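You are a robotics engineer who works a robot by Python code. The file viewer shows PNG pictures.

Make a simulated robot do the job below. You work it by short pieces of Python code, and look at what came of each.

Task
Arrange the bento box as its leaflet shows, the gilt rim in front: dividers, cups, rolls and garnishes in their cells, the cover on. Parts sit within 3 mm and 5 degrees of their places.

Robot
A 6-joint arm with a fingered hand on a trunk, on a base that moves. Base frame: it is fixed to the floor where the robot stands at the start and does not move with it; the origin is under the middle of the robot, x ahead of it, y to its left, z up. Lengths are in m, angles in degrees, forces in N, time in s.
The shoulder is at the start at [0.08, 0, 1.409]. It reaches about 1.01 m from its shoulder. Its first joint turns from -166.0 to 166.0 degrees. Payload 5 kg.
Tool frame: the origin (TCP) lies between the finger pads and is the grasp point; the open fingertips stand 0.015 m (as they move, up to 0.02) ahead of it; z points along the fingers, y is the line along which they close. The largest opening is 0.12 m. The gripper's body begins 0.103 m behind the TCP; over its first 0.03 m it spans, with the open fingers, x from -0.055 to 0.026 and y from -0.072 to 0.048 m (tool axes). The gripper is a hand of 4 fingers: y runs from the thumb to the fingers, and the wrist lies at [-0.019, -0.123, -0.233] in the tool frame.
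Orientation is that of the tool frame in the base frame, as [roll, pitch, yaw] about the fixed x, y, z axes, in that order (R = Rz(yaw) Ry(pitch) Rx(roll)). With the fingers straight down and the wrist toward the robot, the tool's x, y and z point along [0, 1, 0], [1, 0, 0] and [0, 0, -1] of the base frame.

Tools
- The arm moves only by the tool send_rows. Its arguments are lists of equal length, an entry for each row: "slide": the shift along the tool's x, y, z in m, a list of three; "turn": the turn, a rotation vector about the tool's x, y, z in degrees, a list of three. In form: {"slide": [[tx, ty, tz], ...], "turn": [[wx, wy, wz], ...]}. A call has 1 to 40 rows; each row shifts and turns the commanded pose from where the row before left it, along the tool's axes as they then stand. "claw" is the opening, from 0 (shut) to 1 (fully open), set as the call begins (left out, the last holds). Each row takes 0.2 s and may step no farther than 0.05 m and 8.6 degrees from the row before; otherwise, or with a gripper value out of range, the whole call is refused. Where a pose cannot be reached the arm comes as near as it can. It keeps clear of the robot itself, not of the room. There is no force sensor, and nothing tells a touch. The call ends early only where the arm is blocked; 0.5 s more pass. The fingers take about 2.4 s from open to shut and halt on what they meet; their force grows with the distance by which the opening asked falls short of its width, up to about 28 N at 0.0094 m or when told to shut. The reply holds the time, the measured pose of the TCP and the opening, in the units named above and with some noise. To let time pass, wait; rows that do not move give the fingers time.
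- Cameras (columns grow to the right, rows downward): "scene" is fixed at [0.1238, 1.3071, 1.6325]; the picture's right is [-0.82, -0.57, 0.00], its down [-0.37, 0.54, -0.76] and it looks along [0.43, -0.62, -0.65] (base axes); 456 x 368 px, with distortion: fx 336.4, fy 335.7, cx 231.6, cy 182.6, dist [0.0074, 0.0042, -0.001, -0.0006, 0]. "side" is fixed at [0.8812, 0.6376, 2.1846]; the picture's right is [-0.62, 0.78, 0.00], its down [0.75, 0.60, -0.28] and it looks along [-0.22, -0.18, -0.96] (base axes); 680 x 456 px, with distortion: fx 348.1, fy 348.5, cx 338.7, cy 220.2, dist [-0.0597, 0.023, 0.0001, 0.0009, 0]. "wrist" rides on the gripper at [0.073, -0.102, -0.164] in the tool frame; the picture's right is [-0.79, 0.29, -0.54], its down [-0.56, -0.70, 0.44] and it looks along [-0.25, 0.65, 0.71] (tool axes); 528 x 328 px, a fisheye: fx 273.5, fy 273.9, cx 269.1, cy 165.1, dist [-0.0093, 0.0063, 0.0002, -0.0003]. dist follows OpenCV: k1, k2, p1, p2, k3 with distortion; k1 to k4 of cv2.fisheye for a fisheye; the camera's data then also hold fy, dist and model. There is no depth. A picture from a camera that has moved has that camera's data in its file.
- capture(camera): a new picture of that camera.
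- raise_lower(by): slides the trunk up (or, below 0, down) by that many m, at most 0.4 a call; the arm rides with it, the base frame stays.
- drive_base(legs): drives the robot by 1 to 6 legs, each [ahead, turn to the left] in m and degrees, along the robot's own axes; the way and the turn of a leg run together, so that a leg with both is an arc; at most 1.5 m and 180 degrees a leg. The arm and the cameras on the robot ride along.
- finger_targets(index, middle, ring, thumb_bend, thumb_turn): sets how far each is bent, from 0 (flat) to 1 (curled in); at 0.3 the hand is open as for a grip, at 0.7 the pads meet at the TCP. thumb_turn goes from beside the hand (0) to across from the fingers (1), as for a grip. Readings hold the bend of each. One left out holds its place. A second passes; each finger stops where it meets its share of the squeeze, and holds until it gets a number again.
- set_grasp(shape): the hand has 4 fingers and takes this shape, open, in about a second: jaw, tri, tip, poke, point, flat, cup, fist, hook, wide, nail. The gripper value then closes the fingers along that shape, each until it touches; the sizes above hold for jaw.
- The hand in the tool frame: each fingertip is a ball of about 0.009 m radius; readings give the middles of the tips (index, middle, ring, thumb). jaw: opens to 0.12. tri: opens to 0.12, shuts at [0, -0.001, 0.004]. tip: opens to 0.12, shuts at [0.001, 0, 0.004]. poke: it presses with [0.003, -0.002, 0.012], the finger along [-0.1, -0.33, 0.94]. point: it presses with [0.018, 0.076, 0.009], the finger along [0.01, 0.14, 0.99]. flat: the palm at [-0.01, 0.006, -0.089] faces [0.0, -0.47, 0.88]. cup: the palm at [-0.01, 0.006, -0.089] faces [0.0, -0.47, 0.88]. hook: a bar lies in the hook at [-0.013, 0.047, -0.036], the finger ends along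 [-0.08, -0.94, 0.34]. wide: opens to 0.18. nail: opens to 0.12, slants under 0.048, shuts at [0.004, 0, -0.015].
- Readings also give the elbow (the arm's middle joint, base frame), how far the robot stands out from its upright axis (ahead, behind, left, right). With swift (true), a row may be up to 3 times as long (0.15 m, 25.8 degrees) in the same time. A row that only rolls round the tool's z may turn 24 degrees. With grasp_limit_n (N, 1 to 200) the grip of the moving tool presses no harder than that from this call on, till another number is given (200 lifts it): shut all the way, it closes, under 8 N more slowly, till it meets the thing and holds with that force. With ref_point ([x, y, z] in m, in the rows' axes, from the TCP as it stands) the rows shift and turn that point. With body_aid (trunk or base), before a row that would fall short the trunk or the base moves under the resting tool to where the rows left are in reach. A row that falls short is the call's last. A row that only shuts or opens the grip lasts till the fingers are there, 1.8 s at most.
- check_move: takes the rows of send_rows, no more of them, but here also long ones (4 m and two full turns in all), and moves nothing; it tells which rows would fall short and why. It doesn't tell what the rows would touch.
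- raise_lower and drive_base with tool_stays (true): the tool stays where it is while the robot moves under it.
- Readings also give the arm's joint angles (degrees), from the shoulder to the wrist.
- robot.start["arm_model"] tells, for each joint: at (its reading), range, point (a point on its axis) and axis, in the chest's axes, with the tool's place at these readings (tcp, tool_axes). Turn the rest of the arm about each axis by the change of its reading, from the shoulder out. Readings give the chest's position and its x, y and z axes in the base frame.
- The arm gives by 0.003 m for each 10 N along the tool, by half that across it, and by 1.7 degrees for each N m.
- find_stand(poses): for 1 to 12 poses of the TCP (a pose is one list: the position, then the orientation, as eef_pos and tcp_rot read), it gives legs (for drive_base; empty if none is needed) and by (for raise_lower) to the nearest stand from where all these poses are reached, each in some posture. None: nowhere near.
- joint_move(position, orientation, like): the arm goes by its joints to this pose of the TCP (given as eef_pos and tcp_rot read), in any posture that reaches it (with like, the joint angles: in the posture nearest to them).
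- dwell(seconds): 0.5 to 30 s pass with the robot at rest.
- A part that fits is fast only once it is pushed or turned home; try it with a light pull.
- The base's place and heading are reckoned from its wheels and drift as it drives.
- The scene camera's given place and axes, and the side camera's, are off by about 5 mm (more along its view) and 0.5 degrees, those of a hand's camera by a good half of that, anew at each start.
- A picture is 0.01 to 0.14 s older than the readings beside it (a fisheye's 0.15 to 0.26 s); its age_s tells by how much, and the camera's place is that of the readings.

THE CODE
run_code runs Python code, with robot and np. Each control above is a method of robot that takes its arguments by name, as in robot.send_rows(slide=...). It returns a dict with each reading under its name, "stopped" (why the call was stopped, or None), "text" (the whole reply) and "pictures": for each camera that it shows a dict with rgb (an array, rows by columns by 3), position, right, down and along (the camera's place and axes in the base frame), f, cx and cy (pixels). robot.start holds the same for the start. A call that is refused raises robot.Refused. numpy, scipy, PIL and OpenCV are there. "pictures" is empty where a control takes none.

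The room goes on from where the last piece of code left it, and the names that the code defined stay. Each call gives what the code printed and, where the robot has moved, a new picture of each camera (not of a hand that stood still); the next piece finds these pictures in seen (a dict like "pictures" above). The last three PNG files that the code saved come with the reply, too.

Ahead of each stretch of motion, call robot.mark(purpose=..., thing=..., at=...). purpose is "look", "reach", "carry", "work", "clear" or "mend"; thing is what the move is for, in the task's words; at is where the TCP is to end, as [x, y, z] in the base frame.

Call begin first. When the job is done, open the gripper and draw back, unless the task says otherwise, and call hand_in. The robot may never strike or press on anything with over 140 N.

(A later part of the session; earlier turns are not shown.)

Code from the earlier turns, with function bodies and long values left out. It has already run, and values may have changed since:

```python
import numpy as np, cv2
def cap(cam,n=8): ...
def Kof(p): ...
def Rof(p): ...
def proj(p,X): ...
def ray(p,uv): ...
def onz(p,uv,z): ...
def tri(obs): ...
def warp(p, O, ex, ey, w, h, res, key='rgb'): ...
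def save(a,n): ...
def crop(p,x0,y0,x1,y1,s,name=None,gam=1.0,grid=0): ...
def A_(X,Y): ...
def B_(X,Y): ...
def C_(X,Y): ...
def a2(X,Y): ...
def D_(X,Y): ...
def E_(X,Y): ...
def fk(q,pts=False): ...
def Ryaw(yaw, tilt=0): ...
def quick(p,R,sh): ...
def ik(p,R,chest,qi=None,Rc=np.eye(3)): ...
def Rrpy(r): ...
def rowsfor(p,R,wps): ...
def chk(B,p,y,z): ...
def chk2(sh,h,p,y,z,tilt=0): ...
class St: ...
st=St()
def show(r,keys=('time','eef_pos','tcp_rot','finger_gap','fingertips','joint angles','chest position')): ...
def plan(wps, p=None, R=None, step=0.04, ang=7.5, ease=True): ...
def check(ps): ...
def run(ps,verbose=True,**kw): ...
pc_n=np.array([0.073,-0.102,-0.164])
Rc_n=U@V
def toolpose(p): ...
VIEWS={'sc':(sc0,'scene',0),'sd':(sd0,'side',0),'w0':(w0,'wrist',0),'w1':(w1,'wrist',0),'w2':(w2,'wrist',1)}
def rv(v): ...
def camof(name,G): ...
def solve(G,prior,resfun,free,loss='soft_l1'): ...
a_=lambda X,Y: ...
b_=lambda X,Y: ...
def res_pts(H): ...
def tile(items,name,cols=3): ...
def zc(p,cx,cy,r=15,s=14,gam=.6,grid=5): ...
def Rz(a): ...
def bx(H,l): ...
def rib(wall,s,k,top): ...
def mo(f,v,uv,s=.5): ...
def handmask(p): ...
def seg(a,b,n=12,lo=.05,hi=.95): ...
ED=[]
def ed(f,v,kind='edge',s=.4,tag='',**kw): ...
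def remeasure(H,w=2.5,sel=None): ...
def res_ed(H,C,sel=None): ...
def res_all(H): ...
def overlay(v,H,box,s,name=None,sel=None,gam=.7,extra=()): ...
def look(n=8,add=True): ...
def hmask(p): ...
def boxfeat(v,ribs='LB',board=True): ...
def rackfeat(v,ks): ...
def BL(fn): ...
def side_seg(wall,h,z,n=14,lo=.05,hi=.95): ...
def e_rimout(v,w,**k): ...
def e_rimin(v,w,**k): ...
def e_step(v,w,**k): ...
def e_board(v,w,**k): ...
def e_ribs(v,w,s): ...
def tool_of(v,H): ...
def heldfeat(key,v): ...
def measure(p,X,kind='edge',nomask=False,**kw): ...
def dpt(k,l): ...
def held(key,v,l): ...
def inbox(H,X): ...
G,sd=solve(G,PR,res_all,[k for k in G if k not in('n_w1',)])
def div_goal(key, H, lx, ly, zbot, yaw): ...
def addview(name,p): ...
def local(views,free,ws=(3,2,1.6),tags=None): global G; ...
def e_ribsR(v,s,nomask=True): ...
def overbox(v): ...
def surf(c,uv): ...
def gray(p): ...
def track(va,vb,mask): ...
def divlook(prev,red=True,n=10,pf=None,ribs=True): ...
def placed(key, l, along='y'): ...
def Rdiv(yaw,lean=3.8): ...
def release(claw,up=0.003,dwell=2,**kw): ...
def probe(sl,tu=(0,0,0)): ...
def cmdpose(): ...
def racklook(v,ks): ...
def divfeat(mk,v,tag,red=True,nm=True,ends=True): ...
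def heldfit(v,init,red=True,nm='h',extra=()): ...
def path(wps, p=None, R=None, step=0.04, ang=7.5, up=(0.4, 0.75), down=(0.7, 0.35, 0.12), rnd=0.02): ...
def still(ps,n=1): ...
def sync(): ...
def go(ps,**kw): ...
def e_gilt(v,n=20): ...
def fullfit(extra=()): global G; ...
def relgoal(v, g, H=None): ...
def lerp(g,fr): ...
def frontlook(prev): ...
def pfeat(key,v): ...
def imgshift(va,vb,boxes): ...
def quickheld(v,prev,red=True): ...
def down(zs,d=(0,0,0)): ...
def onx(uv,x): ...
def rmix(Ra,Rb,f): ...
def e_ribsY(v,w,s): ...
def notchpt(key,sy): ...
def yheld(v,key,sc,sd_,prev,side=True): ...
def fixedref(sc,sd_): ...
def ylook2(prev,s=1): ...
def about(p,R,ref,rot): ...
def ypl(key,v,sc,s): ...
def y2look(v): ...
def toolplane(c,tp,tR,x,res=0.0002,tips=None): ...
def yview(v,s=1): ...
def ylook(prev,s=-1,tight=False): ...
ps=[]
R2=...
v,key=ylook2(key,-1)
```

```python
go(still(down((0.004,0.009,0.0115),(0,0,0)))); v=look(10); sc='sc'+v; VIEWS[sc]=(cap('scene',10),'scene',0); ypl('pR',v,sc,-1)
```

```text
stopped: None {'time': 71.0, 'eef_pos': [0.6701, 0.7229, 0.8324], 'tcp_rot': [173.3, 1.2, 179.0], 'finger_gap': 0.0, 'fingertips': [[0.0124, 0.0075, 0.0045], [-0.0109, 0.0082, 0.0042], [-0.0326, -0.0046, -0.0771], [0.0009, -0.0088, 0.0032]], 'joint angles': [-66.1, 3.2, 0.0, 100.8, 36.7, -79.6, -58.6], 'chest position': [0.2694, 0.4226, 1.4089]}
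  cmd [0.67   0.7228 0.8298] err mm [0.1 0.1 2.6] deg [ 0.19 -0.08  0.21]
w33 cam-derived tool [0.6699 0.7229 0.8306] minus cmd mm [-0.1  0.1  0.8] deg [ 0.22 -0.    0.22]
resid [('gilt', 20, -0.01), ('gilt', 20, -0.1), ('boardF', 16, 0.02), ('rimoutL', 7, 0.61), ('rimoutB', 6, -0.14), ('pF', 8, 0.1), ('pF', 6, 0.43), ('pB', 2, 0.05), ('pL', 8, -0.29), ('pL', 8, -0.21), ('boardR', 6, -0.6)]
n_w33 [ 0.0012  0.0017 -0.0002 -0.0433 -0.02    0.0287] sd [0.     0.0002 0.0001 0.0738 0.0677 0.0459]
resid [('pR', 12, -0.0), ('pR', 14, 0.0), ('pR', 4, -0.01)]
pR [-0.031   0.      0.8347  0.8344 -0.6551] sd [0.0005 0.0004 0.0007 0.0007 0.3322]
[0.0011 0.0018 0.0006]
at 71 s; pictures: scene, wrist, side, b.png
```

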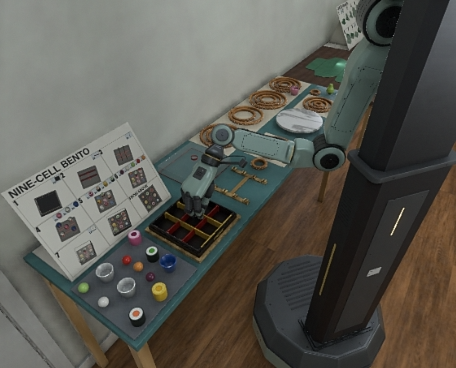

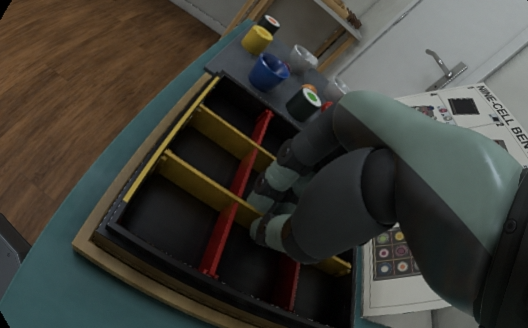

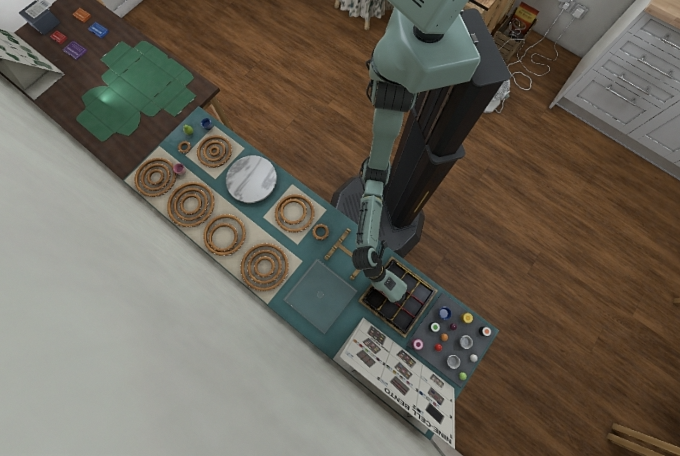

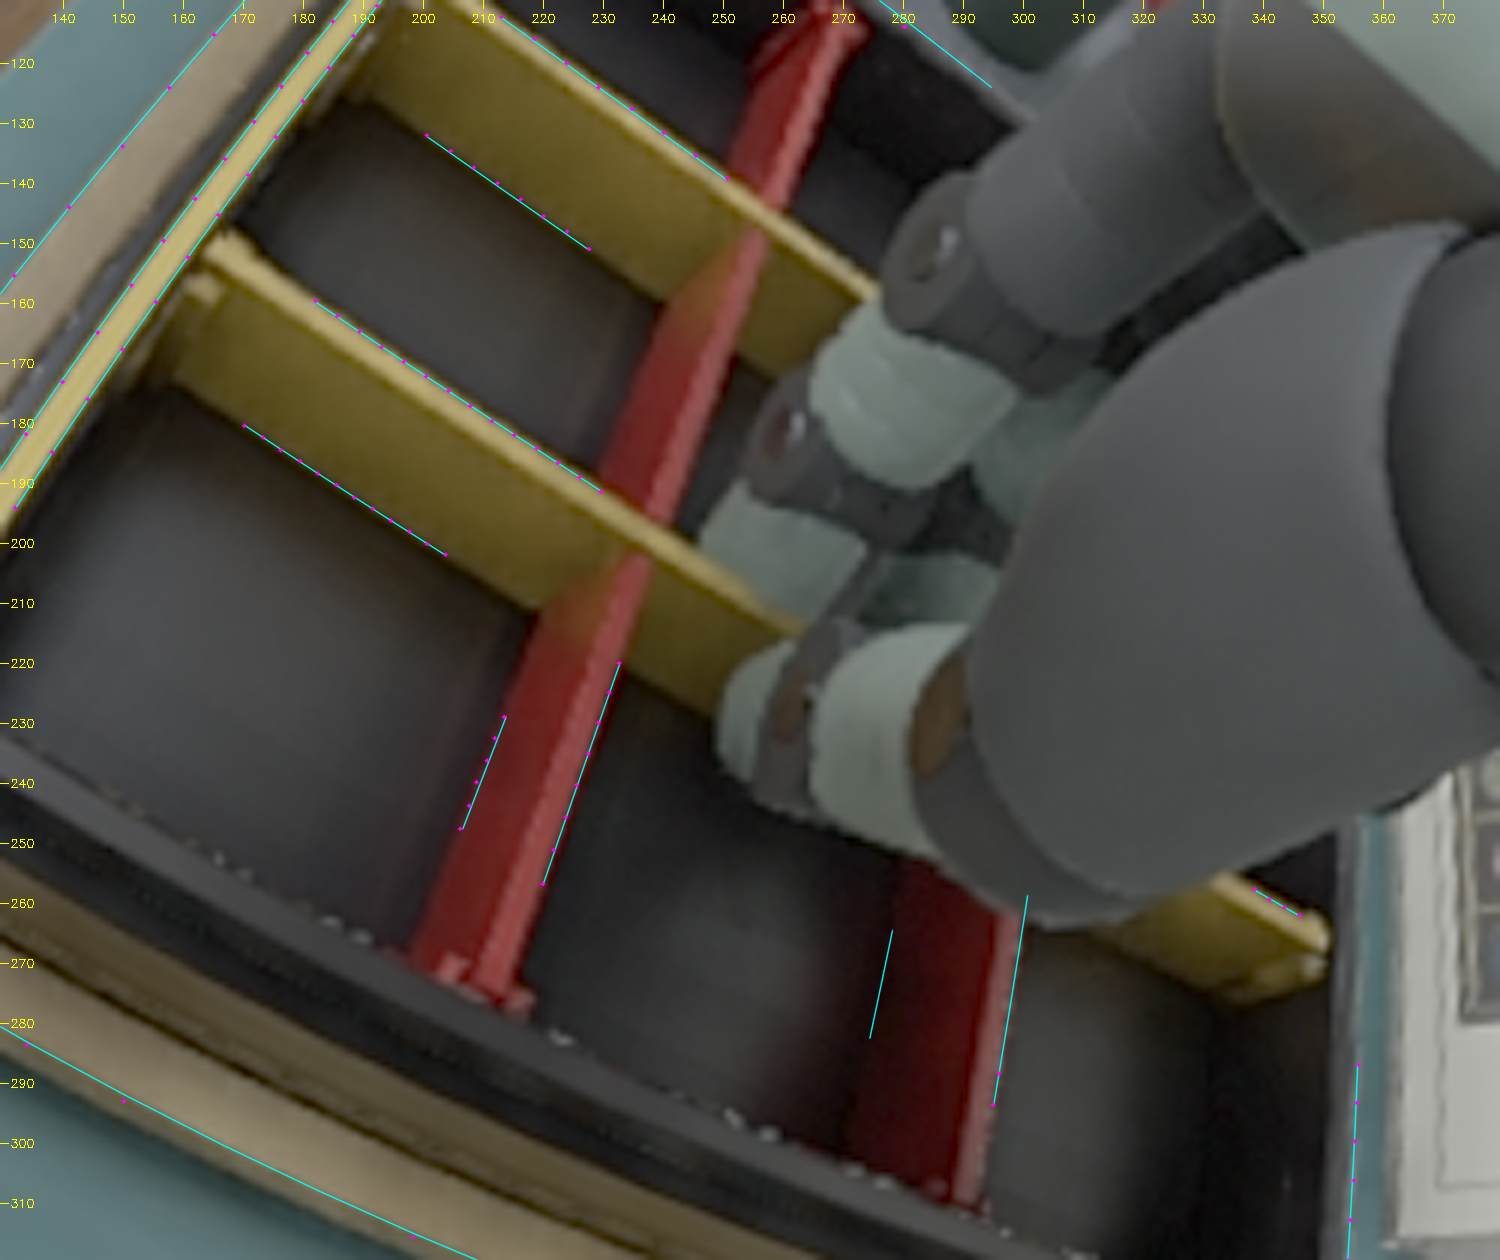

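```python
def campos(v,H): 
    return camof(v,H)['position']
def arc(c,r,z,cam,a0,a1,n):
    b=np.arctan2(cam[1]-c[1],cam[0]-c[0]); a=b+np.radians(np.linspace(a0,a1,n)); return np.c_[c[0]+r*np.cos(a),c[1]+r*np.sin(a),np.full(n,z)]
def coneside(c,r0,z0,r1,z1,cam,sg,n=5,lo=.15,hi=.85):
    d=np.hypot(cam[0]-c[0],cam[1]-c[1]); rc=r0+(r1-r0)*(cam[2]-z0)/(z1-z0); a=np.degrees(np.arccos(np.clip(rc/d,-1,1)))*sg
    return seg(arc(c,r0,z0,cam,a,a,1)[0],arc(c,r1,z1,cam,a,a,1)[0],n,lo,hi)
def tang(c,r0,z0,r1,z1,cam):
    d=np.hypot(cam[0]-c[0],cam[1]-c[1]); rc=r0+(r1-r0)*(cam[2]-z0)/(z1-z0); return np.degrees(np.arccos(np.clip(rc/d,-1,1)))
def sph(c,r,cam,n=20,a0=0,a1=345):
    d=np.array(c)-cam; D=np.linalg.norm(d); d/=D; u=np.cross(d,[0,0,1.]); u/=np.linalg.norm(u); w=np.cross(u,d); a=np.radians(np.linspace(a0,a1,n))
    return np.array(c)-d*r*r/D+r*np.sqrt(1-r*r/D/D)*(np.cos(a)[:,None]*u+np.sin(a)[:,None]*w)
def cupfeat(k,v,dims='cup',s=.4,z0key='zmat',**kw):
    cam=campos(v,G); z0=lambda H:H[z0key]
    ta=tang(G[k],G[dims][0],G[z0key],G[dims][1],G[z0key]+G[dims][2],cam)
    ed(lambda H:arc(H[k],H[dims][1],z0(H)+H[dims][2],cam,ta+10,350-ta,14),v,tag=k,s=s,**kw)
    if ta>35:
        ed(lambda H:arc(H[k],H[dims][0],z0(H),cam,-ta+15,ta-15,7),v,tag=k,s=s*1.5,**kw)
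        for sg in (1,-1): ed(lambda H,sg=sg:coneside(H[k],H[dims][0],z0(H),H[dims][1],z0(H)+H[dims][2],cam,sg),v,tag=k,s=s,**kw)
def fillfeat(k,v,z0key='zmat',s=.3):
    cam=campos(v,G); ed(lambda H:arc(H[k],H['rfill'],H[z0key]+H['roll'][2],cam,0,335,14),v,tag=k,s=s,w=1.8)
def ballfeat(k,v,s=.4,**kw):
    cam=campos(v,G); ed(lambda H:sph(H[k][:3],H[k][3],cam),v,tag=k,s=s,**kw)
G['zmat']=0.8035; G['cup']=np.array([0.0165,0.0235,0.038]); G['roll']=np.array([0.018,0.018,0.037]); G['rfill']=0.008
for k in ('blue_cup','silverA','silverB','green_roll','yellow_roll','salmon_roll','pink_roll'): G[k]=G['P_'+k][:2].copy()
for k in ('red','orange','purple','white','green'): G['b_'+k]=np.r_[G['P_'+k],0.0145]
for k in G:
    if k.startswith('P_'): print(k,G[k])
n0=len(ED)
for v in ('w14','w16','w18','w27','w2','sc'): cupfeat('blue_cup',v)
for v in ('w13','w14','w18','sc','sd'): cupfeat('silverA',v)
for v in ('w5','w13','w14','sc','sd'): cupfeat('silverB',v)
cupfeat('blue_cup','sd')
for v in ('w5','w13','w16','w27','sc'): cupfeat('green_roll',v,'roll'); fillfeat('green_roll',v) if v!='sc' else None
for v in ('w5','w13','sc'): cupfeat('pink_roll',v,'roll')
for v in ('w5','w13'): fillfeat('pink_roll',v)
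for v in ('w18','w27','sc','sd'): cupfeat('yellow_roll',v,'roll'); cupfeat('salmon_roll',v,'roll')
for k,vs in {'red':('w5','w13','w16'),'orange':('w5','w13','w16'),'purple':('w13','w14','w16'),'white':(),'green':()}.items():
    for v in vs+('sc','sd'): ballfeat('b_'+k,v)
objs=['blue_cup','silverA','silverB','green_roll','yellow_roll','salmon_roll','pink_roll']+['b_'+k for k in('red','orange','purple','white','green')]
local(['w2','w5','w13','w14','w16','w18','w27','sc','sd'],objs+['zmat','cup','roll','rfill'],ws=(3,2,1.6),tags=objs)
overlay('w13',G,(0,0,200,180),7,'a.png'); overlay('sc',G,(70,220,200,345),9,'b.png'); overlay('w18',G,(200,30,320,170),8,'c.png')
```

```text
P_matFR [0.5524 0.8833 0.803 ]
P_matFL [0.5438 1.1336 0.8081]
P_matBL [0.7967 1.136  0.801 ]
P_green_roll [0.6829 0.93   0.8413]
P_yellow_roll [0.5774 1.0076 0.8418]
P_salmon_roll [0.5749 1.0916 0.8412]
P_pink_roll [0.773  0.9157 0.8421]
P_blue_cup [0.618  0.9296 0.8418]
P_silverA [0.6551 1.051  0.8413]
P_silverB [0.742  1.0522 0.8406]
P_red [0.7335 0.986  0.8199]
P_orange [0.6884 0.9825 0.8203]
P_purple [0.6356 0.9874 0.8187]
P_white [0.6817 1.1118 0.8186]
P_green [0.76   1.1152 0.8195]
P_knob [0.8606 0.5192 0.8581]
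P_leafBR [0.8238 0.6981 0.8045]
P_leafBL [0.8132 1.1188 0.8063]
P_tableFL [0.5315 1.1391 0.8015]
resid [('blue_cup', 14, -0.19), ('blue_cup', 5, 0.09), ('blue_cup', 5, -0.04), ('blue_cup', 3, -0.36), ('blue_cup', 14, 0.16), ('blue_cup', 5, 0.64), ('blue_cup', 5, 0.58), ('blue_cup', 5, -0.46), ('blue_cup', 13, -0.38), ('blue_cup', 7, 0.1), ('blue_cup', 5, -0.25), ('blue_cup', 5, 0.71), ('blue_cup', 14, -0.07), ('blue_cup', 7, 0.08), ('blue_cup', 5, -0.17), ('blue_cup', 5, 0.71), ('blue_cup', 9, -0.2), ('blue_cup', 6, 0.63), ('blue_cup', 5, -0.06), ('blue_cup', 1, -0.83), ('blue_cup', 13, -0.6), ('blue_cup', 7, 0.49), ('blue_cup', 5, -0.98), ('blue_cup', 3, 0.77), ('silverA', 8, 0.05), ('silverA', 5, 0.12), ('silverA', 5, 0.01), ('silverA', 8, 0.12), ('silverA', 4, 0.34), ('silverA', 5, 0.31), ('silverA', 13, 0.26), ('silverA', 3, 0.36), ('silverA', 2, -0.48), ('silverA', 3, 0.18), ('silverA', 14, -0.03), ('silverA', 7, -0.88), ('silverA', 5, -0.37), ('silverA', 4, -0.03), ('silverA', 14, 0.29), ('silverA', 7, -1.16), ('silverA', 5, 0.05), ('silverA', 5, -0.51), ('silverB', 14, 0.02), ('silverB', 7, -0.13), ('silverB', 5, 0.09), ('silverB', 5, 0.1), ('silverB', 6, 0.01), ('silverB', 5, -0.3), ('silverB', 5, -0.16), ('silverB', 7, 0.15), ('silverB', 5, 0.6), ('silverB', 5, -0.0), ('silverB', 5, 0.32), ('silverB', 14, 0.01), ('silverB', 7, -0.8), ('silverB', 5, -0.27), ('silverB', 4, 0.17), ('silverB', 14, 0.23), ('silverB', 7, -0.88), ('silverB', 5, 0.07), ('silverB', 5, -0.53), ('blue_cup', 14, -0.73), ('blue_cup', 7, -1.42), ('blue_cup', 5, -0.44), ('blue_cup', 4, 1.48), ('green_roll', 14, -0.11), ('green_roll', 7, -0.29), ('green_roll', 5, -0.56), ('green_roll', 4, -0.21), ('green_roll', 14, 0.04), ('green_roll', 14, -0.08), ('green_roll', 7, -0.2), ('green_roll', 5, -0.33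), ('green_roll', 5, -0.35), ('green_roll', 14, 0.03), ('green_roll', 14, -0.29), ('green_roll', 7, -0.01), ('green_roll', 5, 0.11), ('green_roll', 4, -0.34), ('green_roll', 14, 0.02), ('green_roll', 9, -0.48), ('green_roll', 4, -0.01), ('green_roll', 4, -0.08), ('green_roll', 10, -0.08), ('green_roll', 14, -0.24), ('green_roll', 7, -0.02), ('green_roll', 5, -0.59), ('green_roll', 4, 0.38), ('pink_roll', 14, 0.18), ('pink_roll', 7, -0.15), ('pink_roll', 4, 0.63), ('pink_roll', 5, -0.7), ('pink_roll', 14, -0.28), ('pink_roll', 7, -0.13), ('pink_roll', 4, 0.46), ('pink_roll', 5, -0.54), ('pink_roll', 14, -0.63), ('pink_roll', 7, -0.28), ('pink_roll', 5, -0.41), ('pink_roll', 4, 0.43), ('pink_roll', 14, 0.01), ('pink_roll', 14, -0.02), ('yellow_roll', 14, 0.55), ('yellow_roll', 5, 0.22), ('yellow_roll', 5, 0.37), ('yellow_roll', 5, -0.46), ('salmon_roll', 14, 0.05), ('salmon_roll', 4, -0.53), ('salmon_roll', 5, 0.36), ('salmon_roll', 5, -0.18), ('yellow_roll', 14, 0.55), ('yellow_roll', 7, 0.25), ('yellow_roll', 5, 0.07), ('yellow_roll', 5, -0.32), ('salmon_roll', 14, 0.13), ('salmon_roll', 5, 0.24), ('salmon_roll', 4, -0.1), ('yellow_roll', 14, 0.59), ('yellow_roll', 7, -0.24), ('yellow_roll', 5, 0.76), ('yellow_roll', 4, 0.3), ('salmon_roll', 14, -0.34), ('salmon_roll', 7, 0.19), ('salmon_roll', 5, -0.49), ('salmon_roll', 5, 0.54), ('yellow_roll', 14, 0.09), ('yellow_roll', 7, -1.4), ('yellow_roll', 5, 0.14), ('yellow_roll', 5, -0.2), ('salmon_roll', 14, -0.43), ('salmon_roll', 7, -0.09), ('salmon_roll', 5, -0.56), ('salmon_roll', 4, 0.49), ('b_red', 20, 0.13), ('b_red', 20, -0.01), ('b_red', 20, 0.08), ('b_red', 20, -0.5), ('b_red', 20, -0.21), ('b_orange', 20, 0.12), ('b_orange', 20, 0.03), ('b_orange', 20, 0.02), ('b_orange', 20, -0.31), ('b_orange', 20, -0.35), ('b_purple',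 18, 0.17), ('b_purple', 19, 0.13), ('b_purple', 20, -0.03), ('b_purple', 20, -0.59), ('b_purple', 20, -0.48), ('b_white', 20, 0.03), ('b_white', 20, -0.05), ('b_green', 20, 0.06), ('b_green', 20, -0.09)]
blue_cup [0.6179 0.9289] sd [0.0001 0.0001]
silverA [0.656  1.0511] sd [0.0001 0.0002]
silverB [0.7422 1.0524] sd [0.0001 0.0001]
green_roll [0.6831 0.9297] sd [0.0001 0.0001]
yellow_roll [0.5777 1.009 ] sd [0.0001 0.0002]
salmon_roll [0.5749 1.0918] sd [0.0001 0.0002]
pink_roll [0.7737 0.9157] sd [0.0001 0.0001]
b_red [0.7336 0.9855 0.8195 0.0128] sd [0.0002 0.0002 0.0002 0.0001]
b_orange [0.689  0.9823 0.8191 0.0133] sd [0.0002 0.0002 0.0002 0.0001]
b_purple [0.6369 0.9888 0.8174 0.0129] sd [0.0002 0.0002 0.0003 0.0001]
b_white [0.6816 1.1119 0.8186 0.0129] sd [0.0004 0.0003 0.0006 0.0002]
b_green [0.7599 1.1152 0.8197 0.0127] sd [0.0004 0.0003 0.0006 0.0002]
zmat 0.808 sd 0.0001
cup [0.0178 0.0231 0.0354] sd [0.0001 0.0001 0.0002]
roll [0.0185 0.0164 0.0329] sd [0.0001 0.0001 0.0002]
rfill 0.0083 sd 0.0
at 71 s; pictures: a.png, b.png, c.png
```

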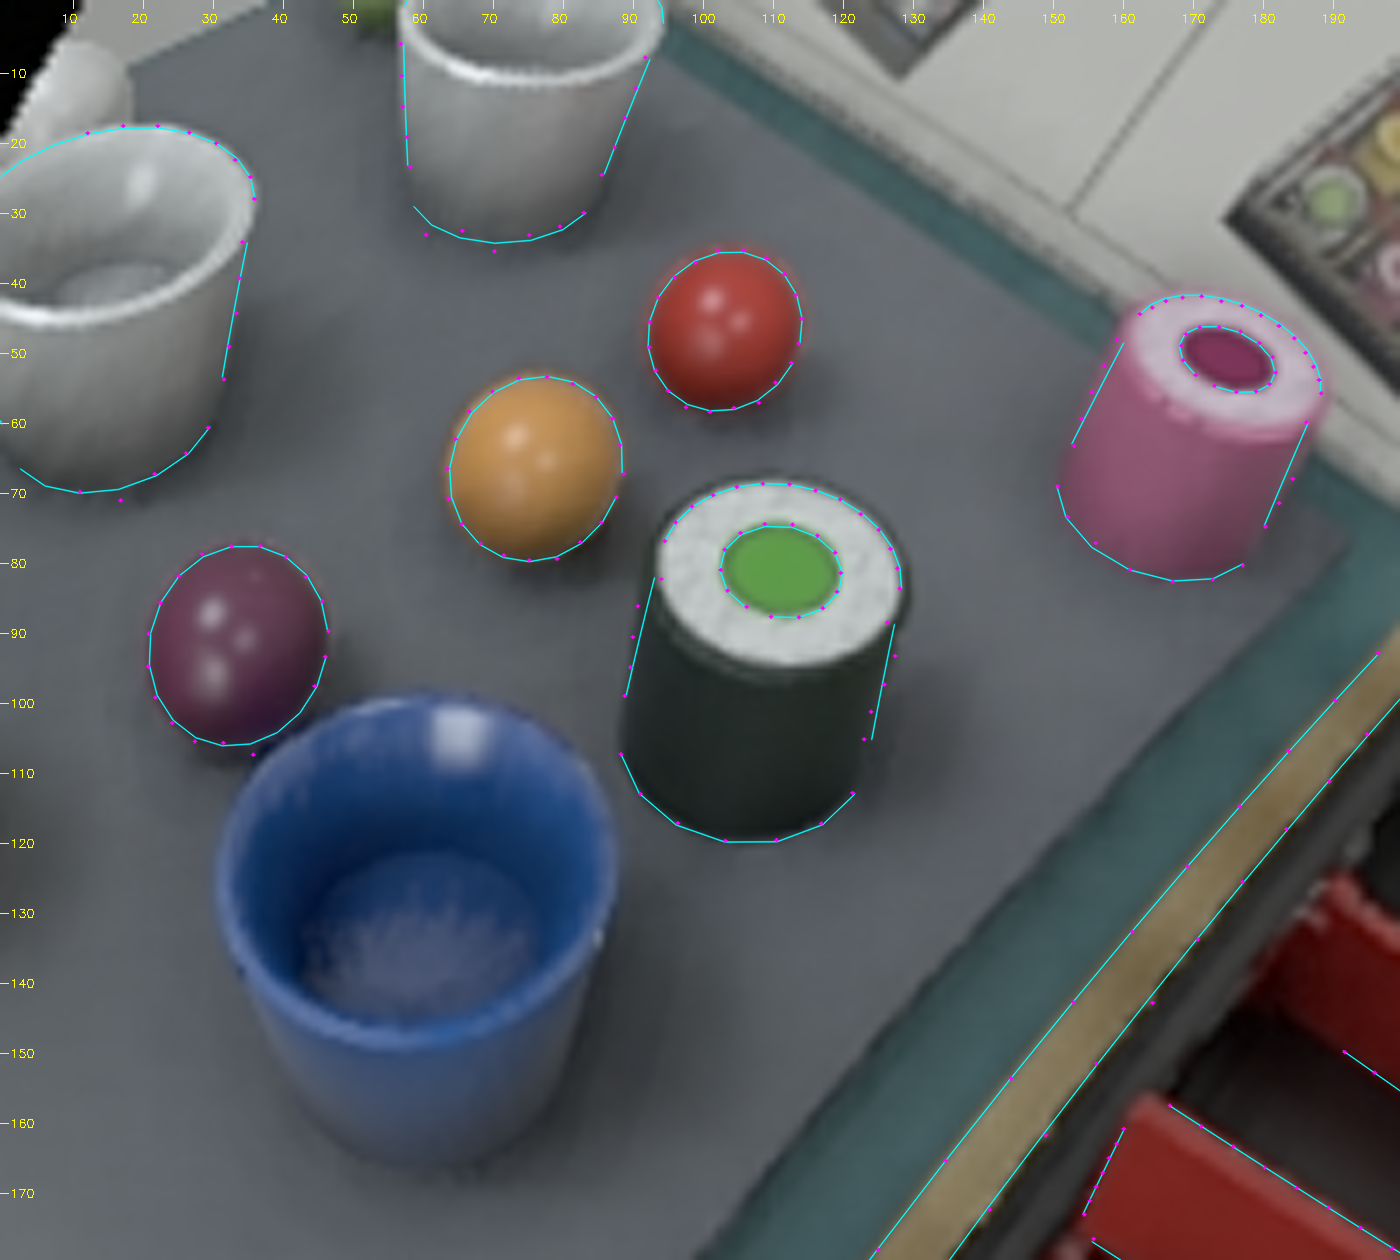

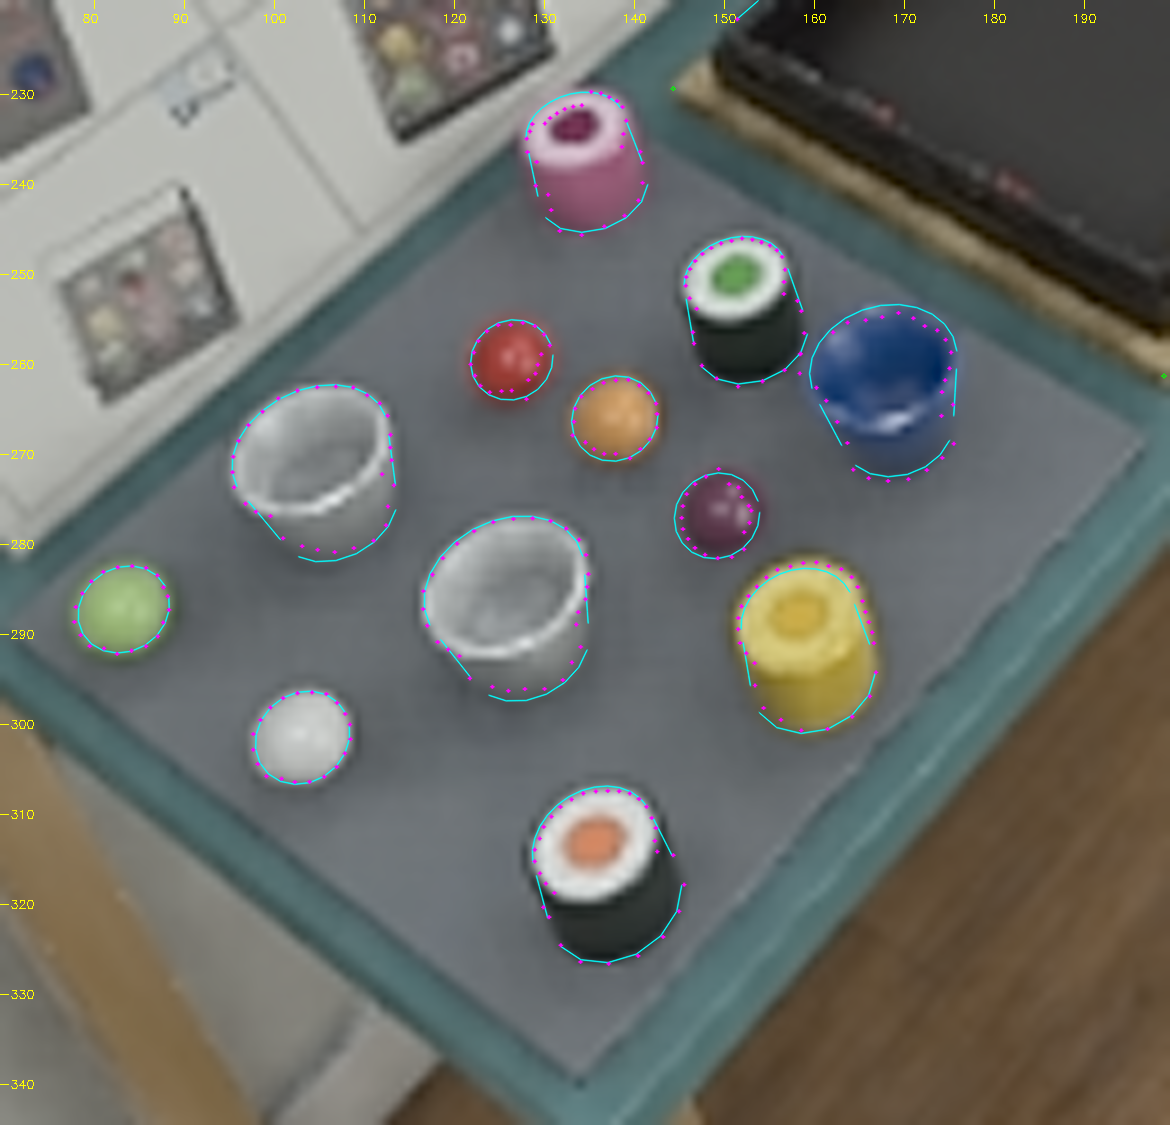

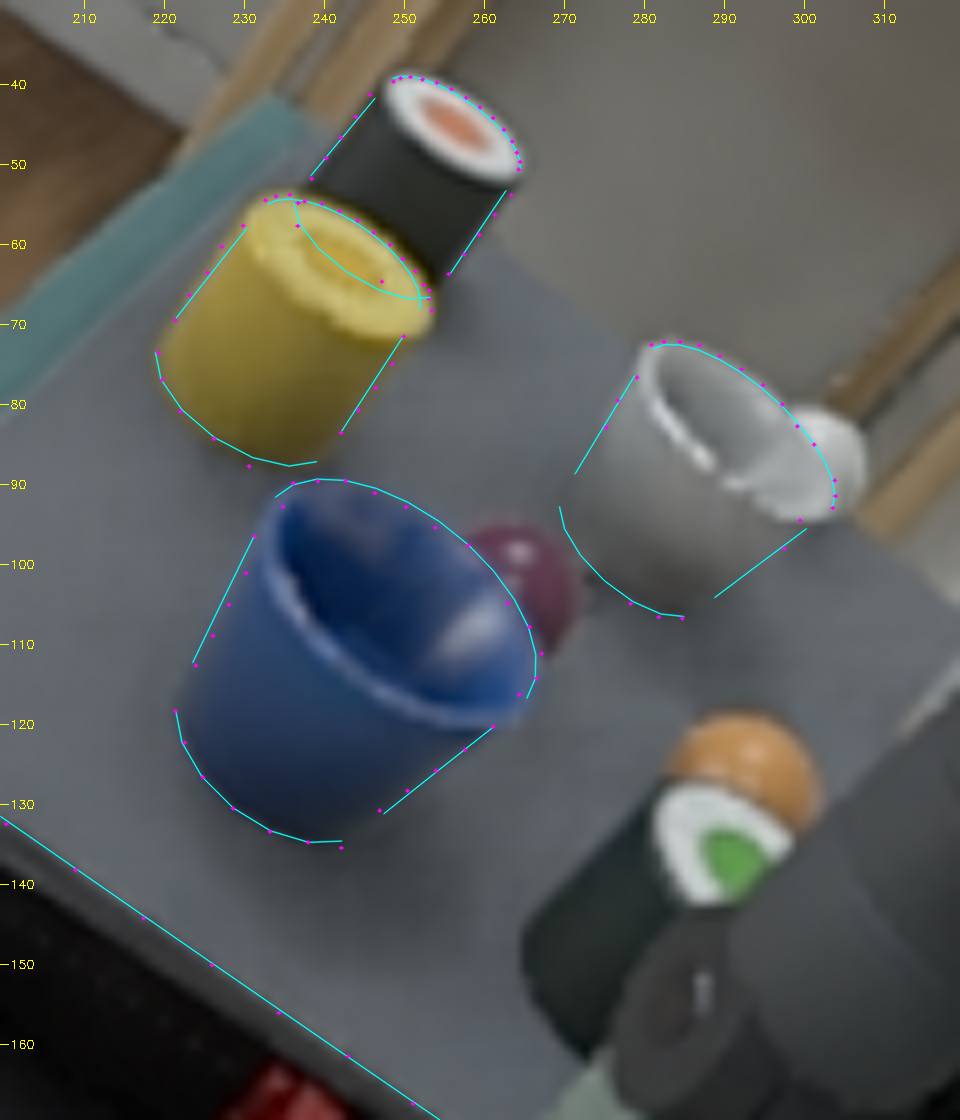

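```python
import time
sc=cap('scene',8); sd=cap('side',8)
crop(sc,0,0,456,368,2,'sc.png'); crop(sd,0,0,680,456,2,'sd.png')
```

```text
at 71 s; pictures: sc.png, sd.png
```

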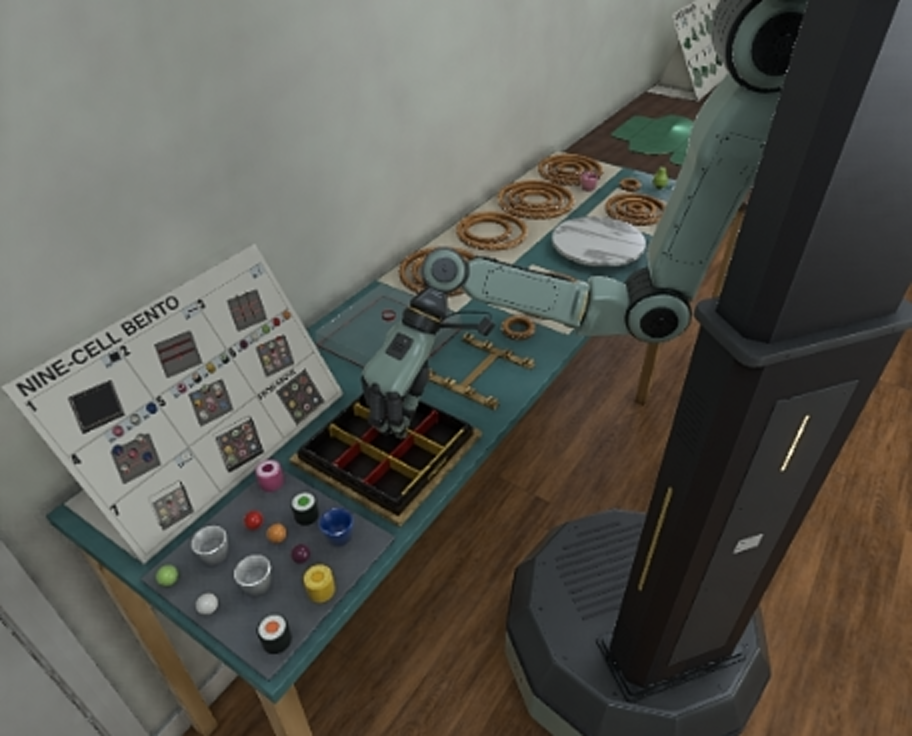

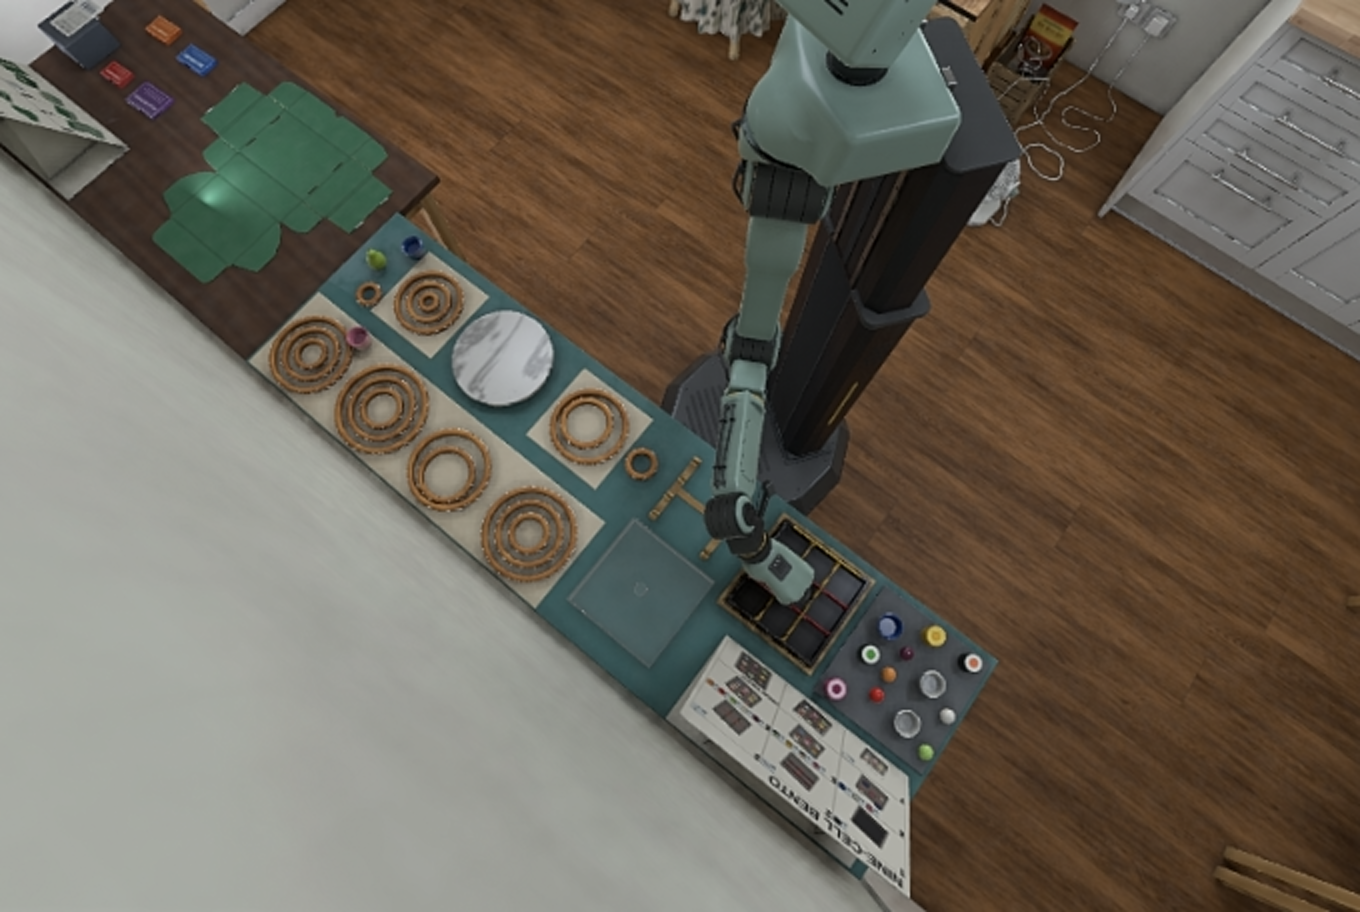

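```python
robot.mark(purpose='clear',thing='yellow divider',at=[0.670,0.7228,0.875])
ps=down([-.002,-.004,-.012,-.03,-.045])
go(ps,claw=0.13); sync()
pre=np.r_[G['blue_cup'][:2],0.895]
robot.mark(purpose='reach',thing='blue cup',at=[float(pre[0]),float(pre[1]),0.844])
mid=np.array([0.66,0.77,0.90])
ps=path([(mid,rmix(st.R,Ryaw(135.8),.25)),(pre,Ryaw(135.8))])
print(len(ps),check(ps))
go(ps,claw=0.55)
r=robot.set_grasp(shape='tip'); st.r=r; print(r['text'])
sync()
v=look(8); crop(VIEWS[v][0],0,0,528,328,2,'w.png',gam=.8)
```

```text
stopped: None {'time': 72.4, 'eef_pos': [0.6681, 0.7225, 0.8739], 'tcp_rot': [173.4, 1.2, 178.9], 'finger_gap': 0.0147, 'fingertips': [[0.0121, 0.0178, 0.0048], [-0.0112, 0.0165, 0.0036], [-0.0333, -0.0087, -0.0665], [0.0005, -0.018, 0.0024]], 'joint angles': [-66.2, 4.1, 0.0, 107.0, 35.9, -85.3, -54.3], 'chest position': [0.27, 0.4227, 1.4094]}
  cmd [0.67   0.7228 0.8748] err mm [-1.9 -0.3 -0.9] deg [ 0.09 -0.08  0.11]
commanded [0.6705 0.7225 0.8744] [173.4712   1.1823 178.7437]
9 every row is in reach
stopped: None {'time': 75.1, 'eef_pos': [0.6189, 0.9309, 0.8952], 'tcp_rot': [179.8, -0.1, 135.9], 'finger_gap': 0.0634, 'fingertips': [[0.011, 0.0418, 0.0043], [-0.0109, 0.0425, 0.0035], [-0.0322, -0.0082, -0.0662], [-0.0003, -0.0423, 0.004]], 'joint angles': [-101.2, 19.1, 0.0, 93.0, -11.5, -76.7, 18.1], 'chest position': [0.27, 0.4228, 1.4094]}
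  cmd [0.6179 0.9289 0.895 ] err mm [1.  2.  0.2] deg [ 0.21 -0.07  0.1 ]
time: 76.0
eef_pos: [0.6189, 0.9308, 0.8953]
tcp_rot: [179.8, -0.1, 135.8]
finger_gap: 0.1187
shape: tip
bend: [0.31, 0.92, 0.95, 0.3, 0.97]
fingertips: [[0.0011, 0.0667, 0.0042], [-0.0124, -0.0037, -0.0526], [-0.0322, -0.0082, -0.0662], [0.0, -0.069, 0.0019]]
joint angles: [-101.2, 19.1, 0.0, 93.0, -11.5, -76.7, 18.1]
elbow: [0.4082, 0.5318, 1.0369]
trunk travel left (down, up): [-0.688, 0.152]
robot x, y, heading: [0.2708, 0.4232, -36.2]
stands out: [0.296, 0.296, 0.694, 0.338]
chest position: [0.27, 0.4227, 1.4094]
chest axes: [[0.8044, -0.594, 0.0], [0.594, 0.8044, -0.0002], [0.0001, 0.0002, 1.0]]
commanded [0.6179 0.9292 0.895 ] [180.       0.     135.7767]
w34 cam-derived tool [0.6201 0.9308 0.8955] minus cmd mm [2.2 1.6 0.5] deg [ 0.11 -0.01  0.04]
at 76 s; pictures: scene, wrist, side, w.png
```

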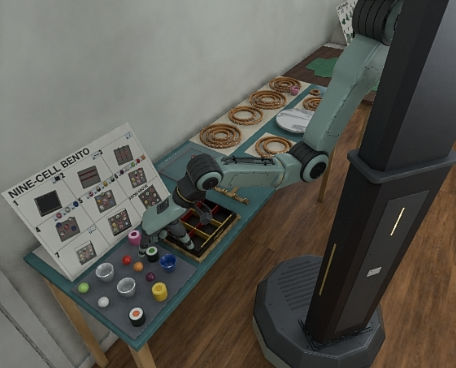

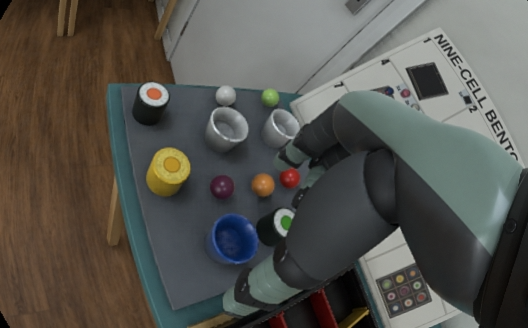

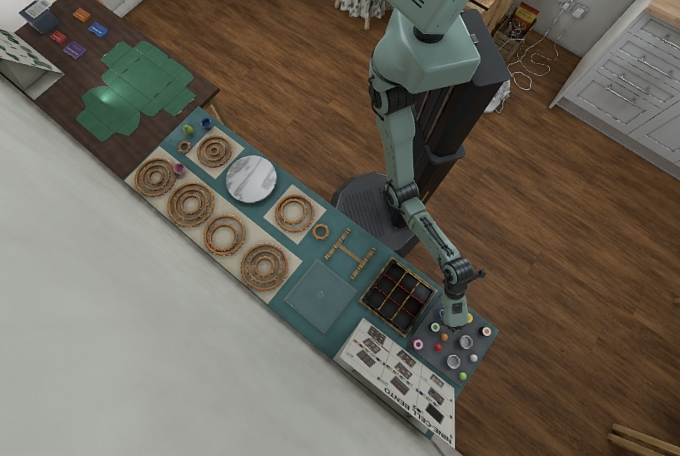

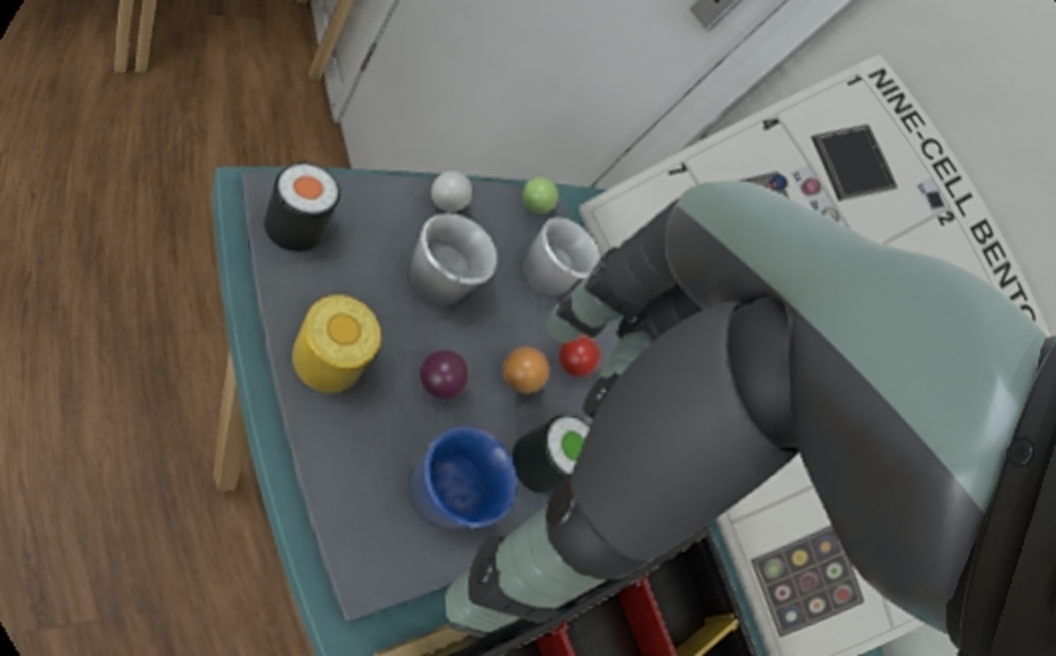

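```python
def tipmask(p):
    m=np.zeros((328,528),np.uint8)
    cv2.fillPoly(m,[np.int32([(332,100),(345,88),(385,90),(425,110),(480,128),(528,160),(528,328),(445,328),(410,275),(395,235),(345,270),(320,290),(295,290),(275,265),(285,225),(288,200),(302,170),(305,130)])],1)
    c=dict(position=pc_n,right=Rc_n[:,0],down=Rc_n[:,1],along=Rc_n[:,2],f=p['f'],fy=p['fy'],cx=p['cx'],cy=p['cy'],dist=p['dist'],model='fisheye')
    tips=proj(c,p['tips']); I=lambda u:tuple(map(int,np.round(u)))
    for t,base,rad in ((tips[0],(335,120),15),(tips[3],(305,255),24)):
        mid=(t+np.array(base))/2+np.array([-4,-5]) if base[1]<200 else (t+np.array(base))/2+[0,4]
        cv2.circle(m,I(t),13 if base[1]<200 else 19,1,-1); cv2.line(m,I(t+(mid-t)*.2),I(mid),1,int(2*rad*.9)); cv2.line(m,I(mid),base,1,2*rad+6)
    p['mask']=m; return m
def lookt(n=8):
    v=look(n); tipmask(VIEWS[v][0]); return v
v='w34'; tipmask(VIEWS[v][0])
for k in ['blue_cup','silverA']: cupfeat(k,v)
for k in ['yellow_roll','salmon_roll']: fillfeat(k,v)
for k in ['b_red','b_orange','b_purple','b_white','b_green']: ballfeat(k,v)
local([v],['n_'+v])
a=overlay(v,G,(110,70,330,328),5,None)
m=cv2.resize(VIEWS[v][0]['mask'][70:328,110:330],None,fx=5,fy=5,interpolation=0)
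cs,_=cv2.findContours(m,cv2.RETR_LIST,cv2.CHAIN_APPROX_SIMPLE); cv2.drawContours(a,cs,-1,(255,0,0),1); save(a,'o.png')
print(tool_of(v,G))
```

```text
resid [('blue_cup', 14, -0.06), ('blue_cup', 5, 0.65), ('blue_cup', 5, -0.52), ('blue_cup', 2, 0.5), ('silverA', 14, -0.02), ('silverA', 6, 0.01), ('silverA', 5, -0.4), ('silverA', 5, -0.36), ('yellow_roll', 14, 0.22), ('salmon_roll', 14, 0.05), ('b_red', 10, -0.03), ('b_orange', 20, -0.14), ('b_purple', 20, -0.05), ('b_white', 18, 0.43), ('b_green', 20, 0.01)]
n_w34 [-0.0008 -0.0007 -0.0001 -0.229   0.0135 -0.0056] sd [0.0001 0.0001 0.0002 0.0641 0.058  0.0392]
(array([0.6193, 0.9301, 0.8954]), array([[-0.717 ,  0.6971, -0.    ],
       [ 0.6971,  0.717 , -0.0021],
       [-0.0014, -0.0015, -1.    ]]))
at 76 s; pictures: o.png
```

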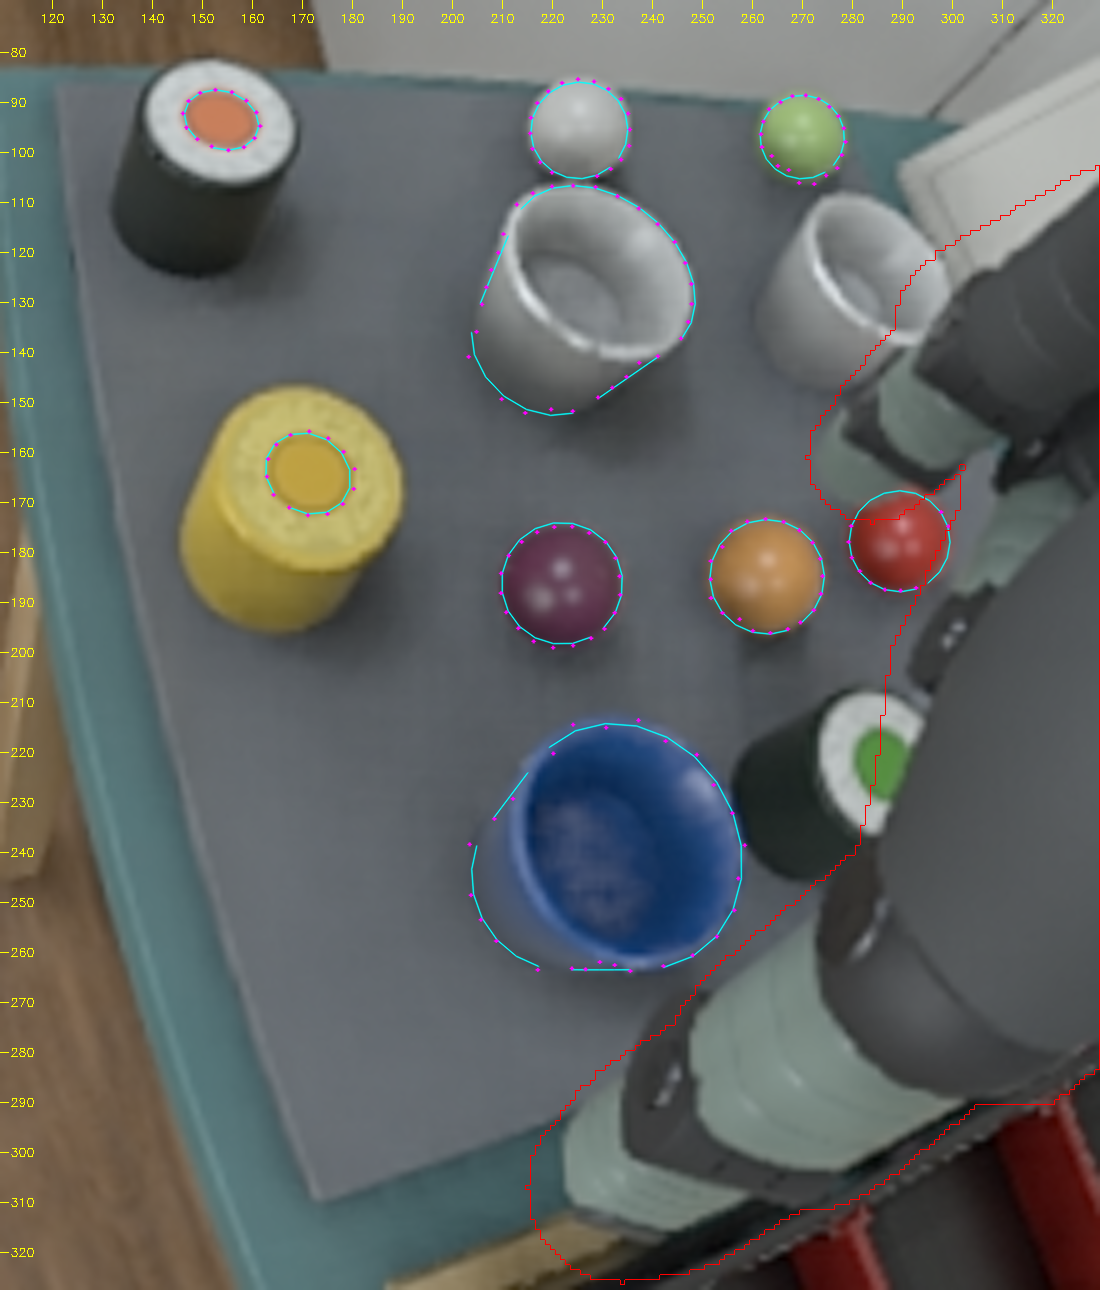

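```python
g=(np.array([0.6172,0.9284,0.8445]),Ryaw(135.8))
ps=lerp(g,[.12,.35,.6,.82,.95,1.0])
go(ps,claw=0.53)
r=go([g],claw=0,grasp_limit_n=6)
print(r['text'])
v=lookt(8); crop(VIEWS[v][0],150,100,400,328,4,'w.png',gam=.8)
```

```text
stopped: None {'time': 78.4, 'eef_pos': [0.6175, 0.9283, 0.8452], 'tcp_rot': [179.8, -0.1, 135.9], 'finger_gap': 0.063, 'fingertips': [[-0.0002, 0.0413, 0.0051], [-0.012, -0.0042, -0.0559], [-0.0325, -0.0077, -0.0649], [0.0003, -0.0415, 0.004]], 'joint angles': [-101.3, 17.3, 0.0, 86.9, -12.1, -69.1, 19.9], 'chest position': [0.27, 0.4227, 1.4094]}
  cmd [0.6172 0.9284 0.8445] err mm [ 0.3 -0.1  0.7] deg [ 0.21 -0.07  0.1 ]
stopped: None {'time': 79.9, 'eef_pos': [0.6175, 0.9284, 0.8451], 'tcp_rot': [179.8, -0.1, 135.9], 'finger_gap': 0.0427, 'fingertips': [[0.0019, 0.0293, 0.0048], [-0.0107, -0.0044, -0.0595], [-0.0332, -0.0074, -0.067], [0.0004, -0.0307, 0.004]], 'joint angles': [-101.3, 17.3, 0.0, 86.9, -12.1, -69.1, 19.9], 'chest position': [0.2701, 0.4229, 1.4094]}
  cmd [0.6172 0.9284 0.8445] err mm [0.3 0.  0.6] deg [ 0.21 -0.07  0.1 ]
time: 79.9
eef_pos: [0.6175, 0.9284, 0.8451]
tcp_rot: [179.8, -0.1, 135.9]
finger_gap: 0.0427
shape: tip
bend: [0.56, 0.95, 0.96, 0.56, 1.0]
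fingertips: [[0.0019, 0.0293, 0.0048], [-0.0107, -0.0044, -0.0595], [-0.0332, -0.0074, -0.067], [0.0004, -0.0307, 0.004]]
joint angles: [-101.3, 17.3, 0.0, 86.9, -12.1, -69.1, 19.9]
elbow: [0.4001, 0.5201, 1.0297]
joints allow a turn about the tool's z of: [100.0, -110.0]
trunk travel left (down, up): [-0.688, 0.152]
robot x, y, heading: [0.2708, 0.4232, -36.2]
stands out: [0.296, 0.296, 0.674, 0.338]
chest position: [0.2701, 0.4229, 1.4094]
chest axes: [[0.8044, -0.594, 0.0], [0.594, 0.8044, -0.0003], [0.0001, 0.0002, 1.0]]
w35 cam-derived tool [0.6165 0.9276 0.8434] minus cmd mm [-0.7 -0.8 -1.1] deg [0.11 0.04 0.01]
at 80 s; pictures: scene, wrist, side, w.png
```

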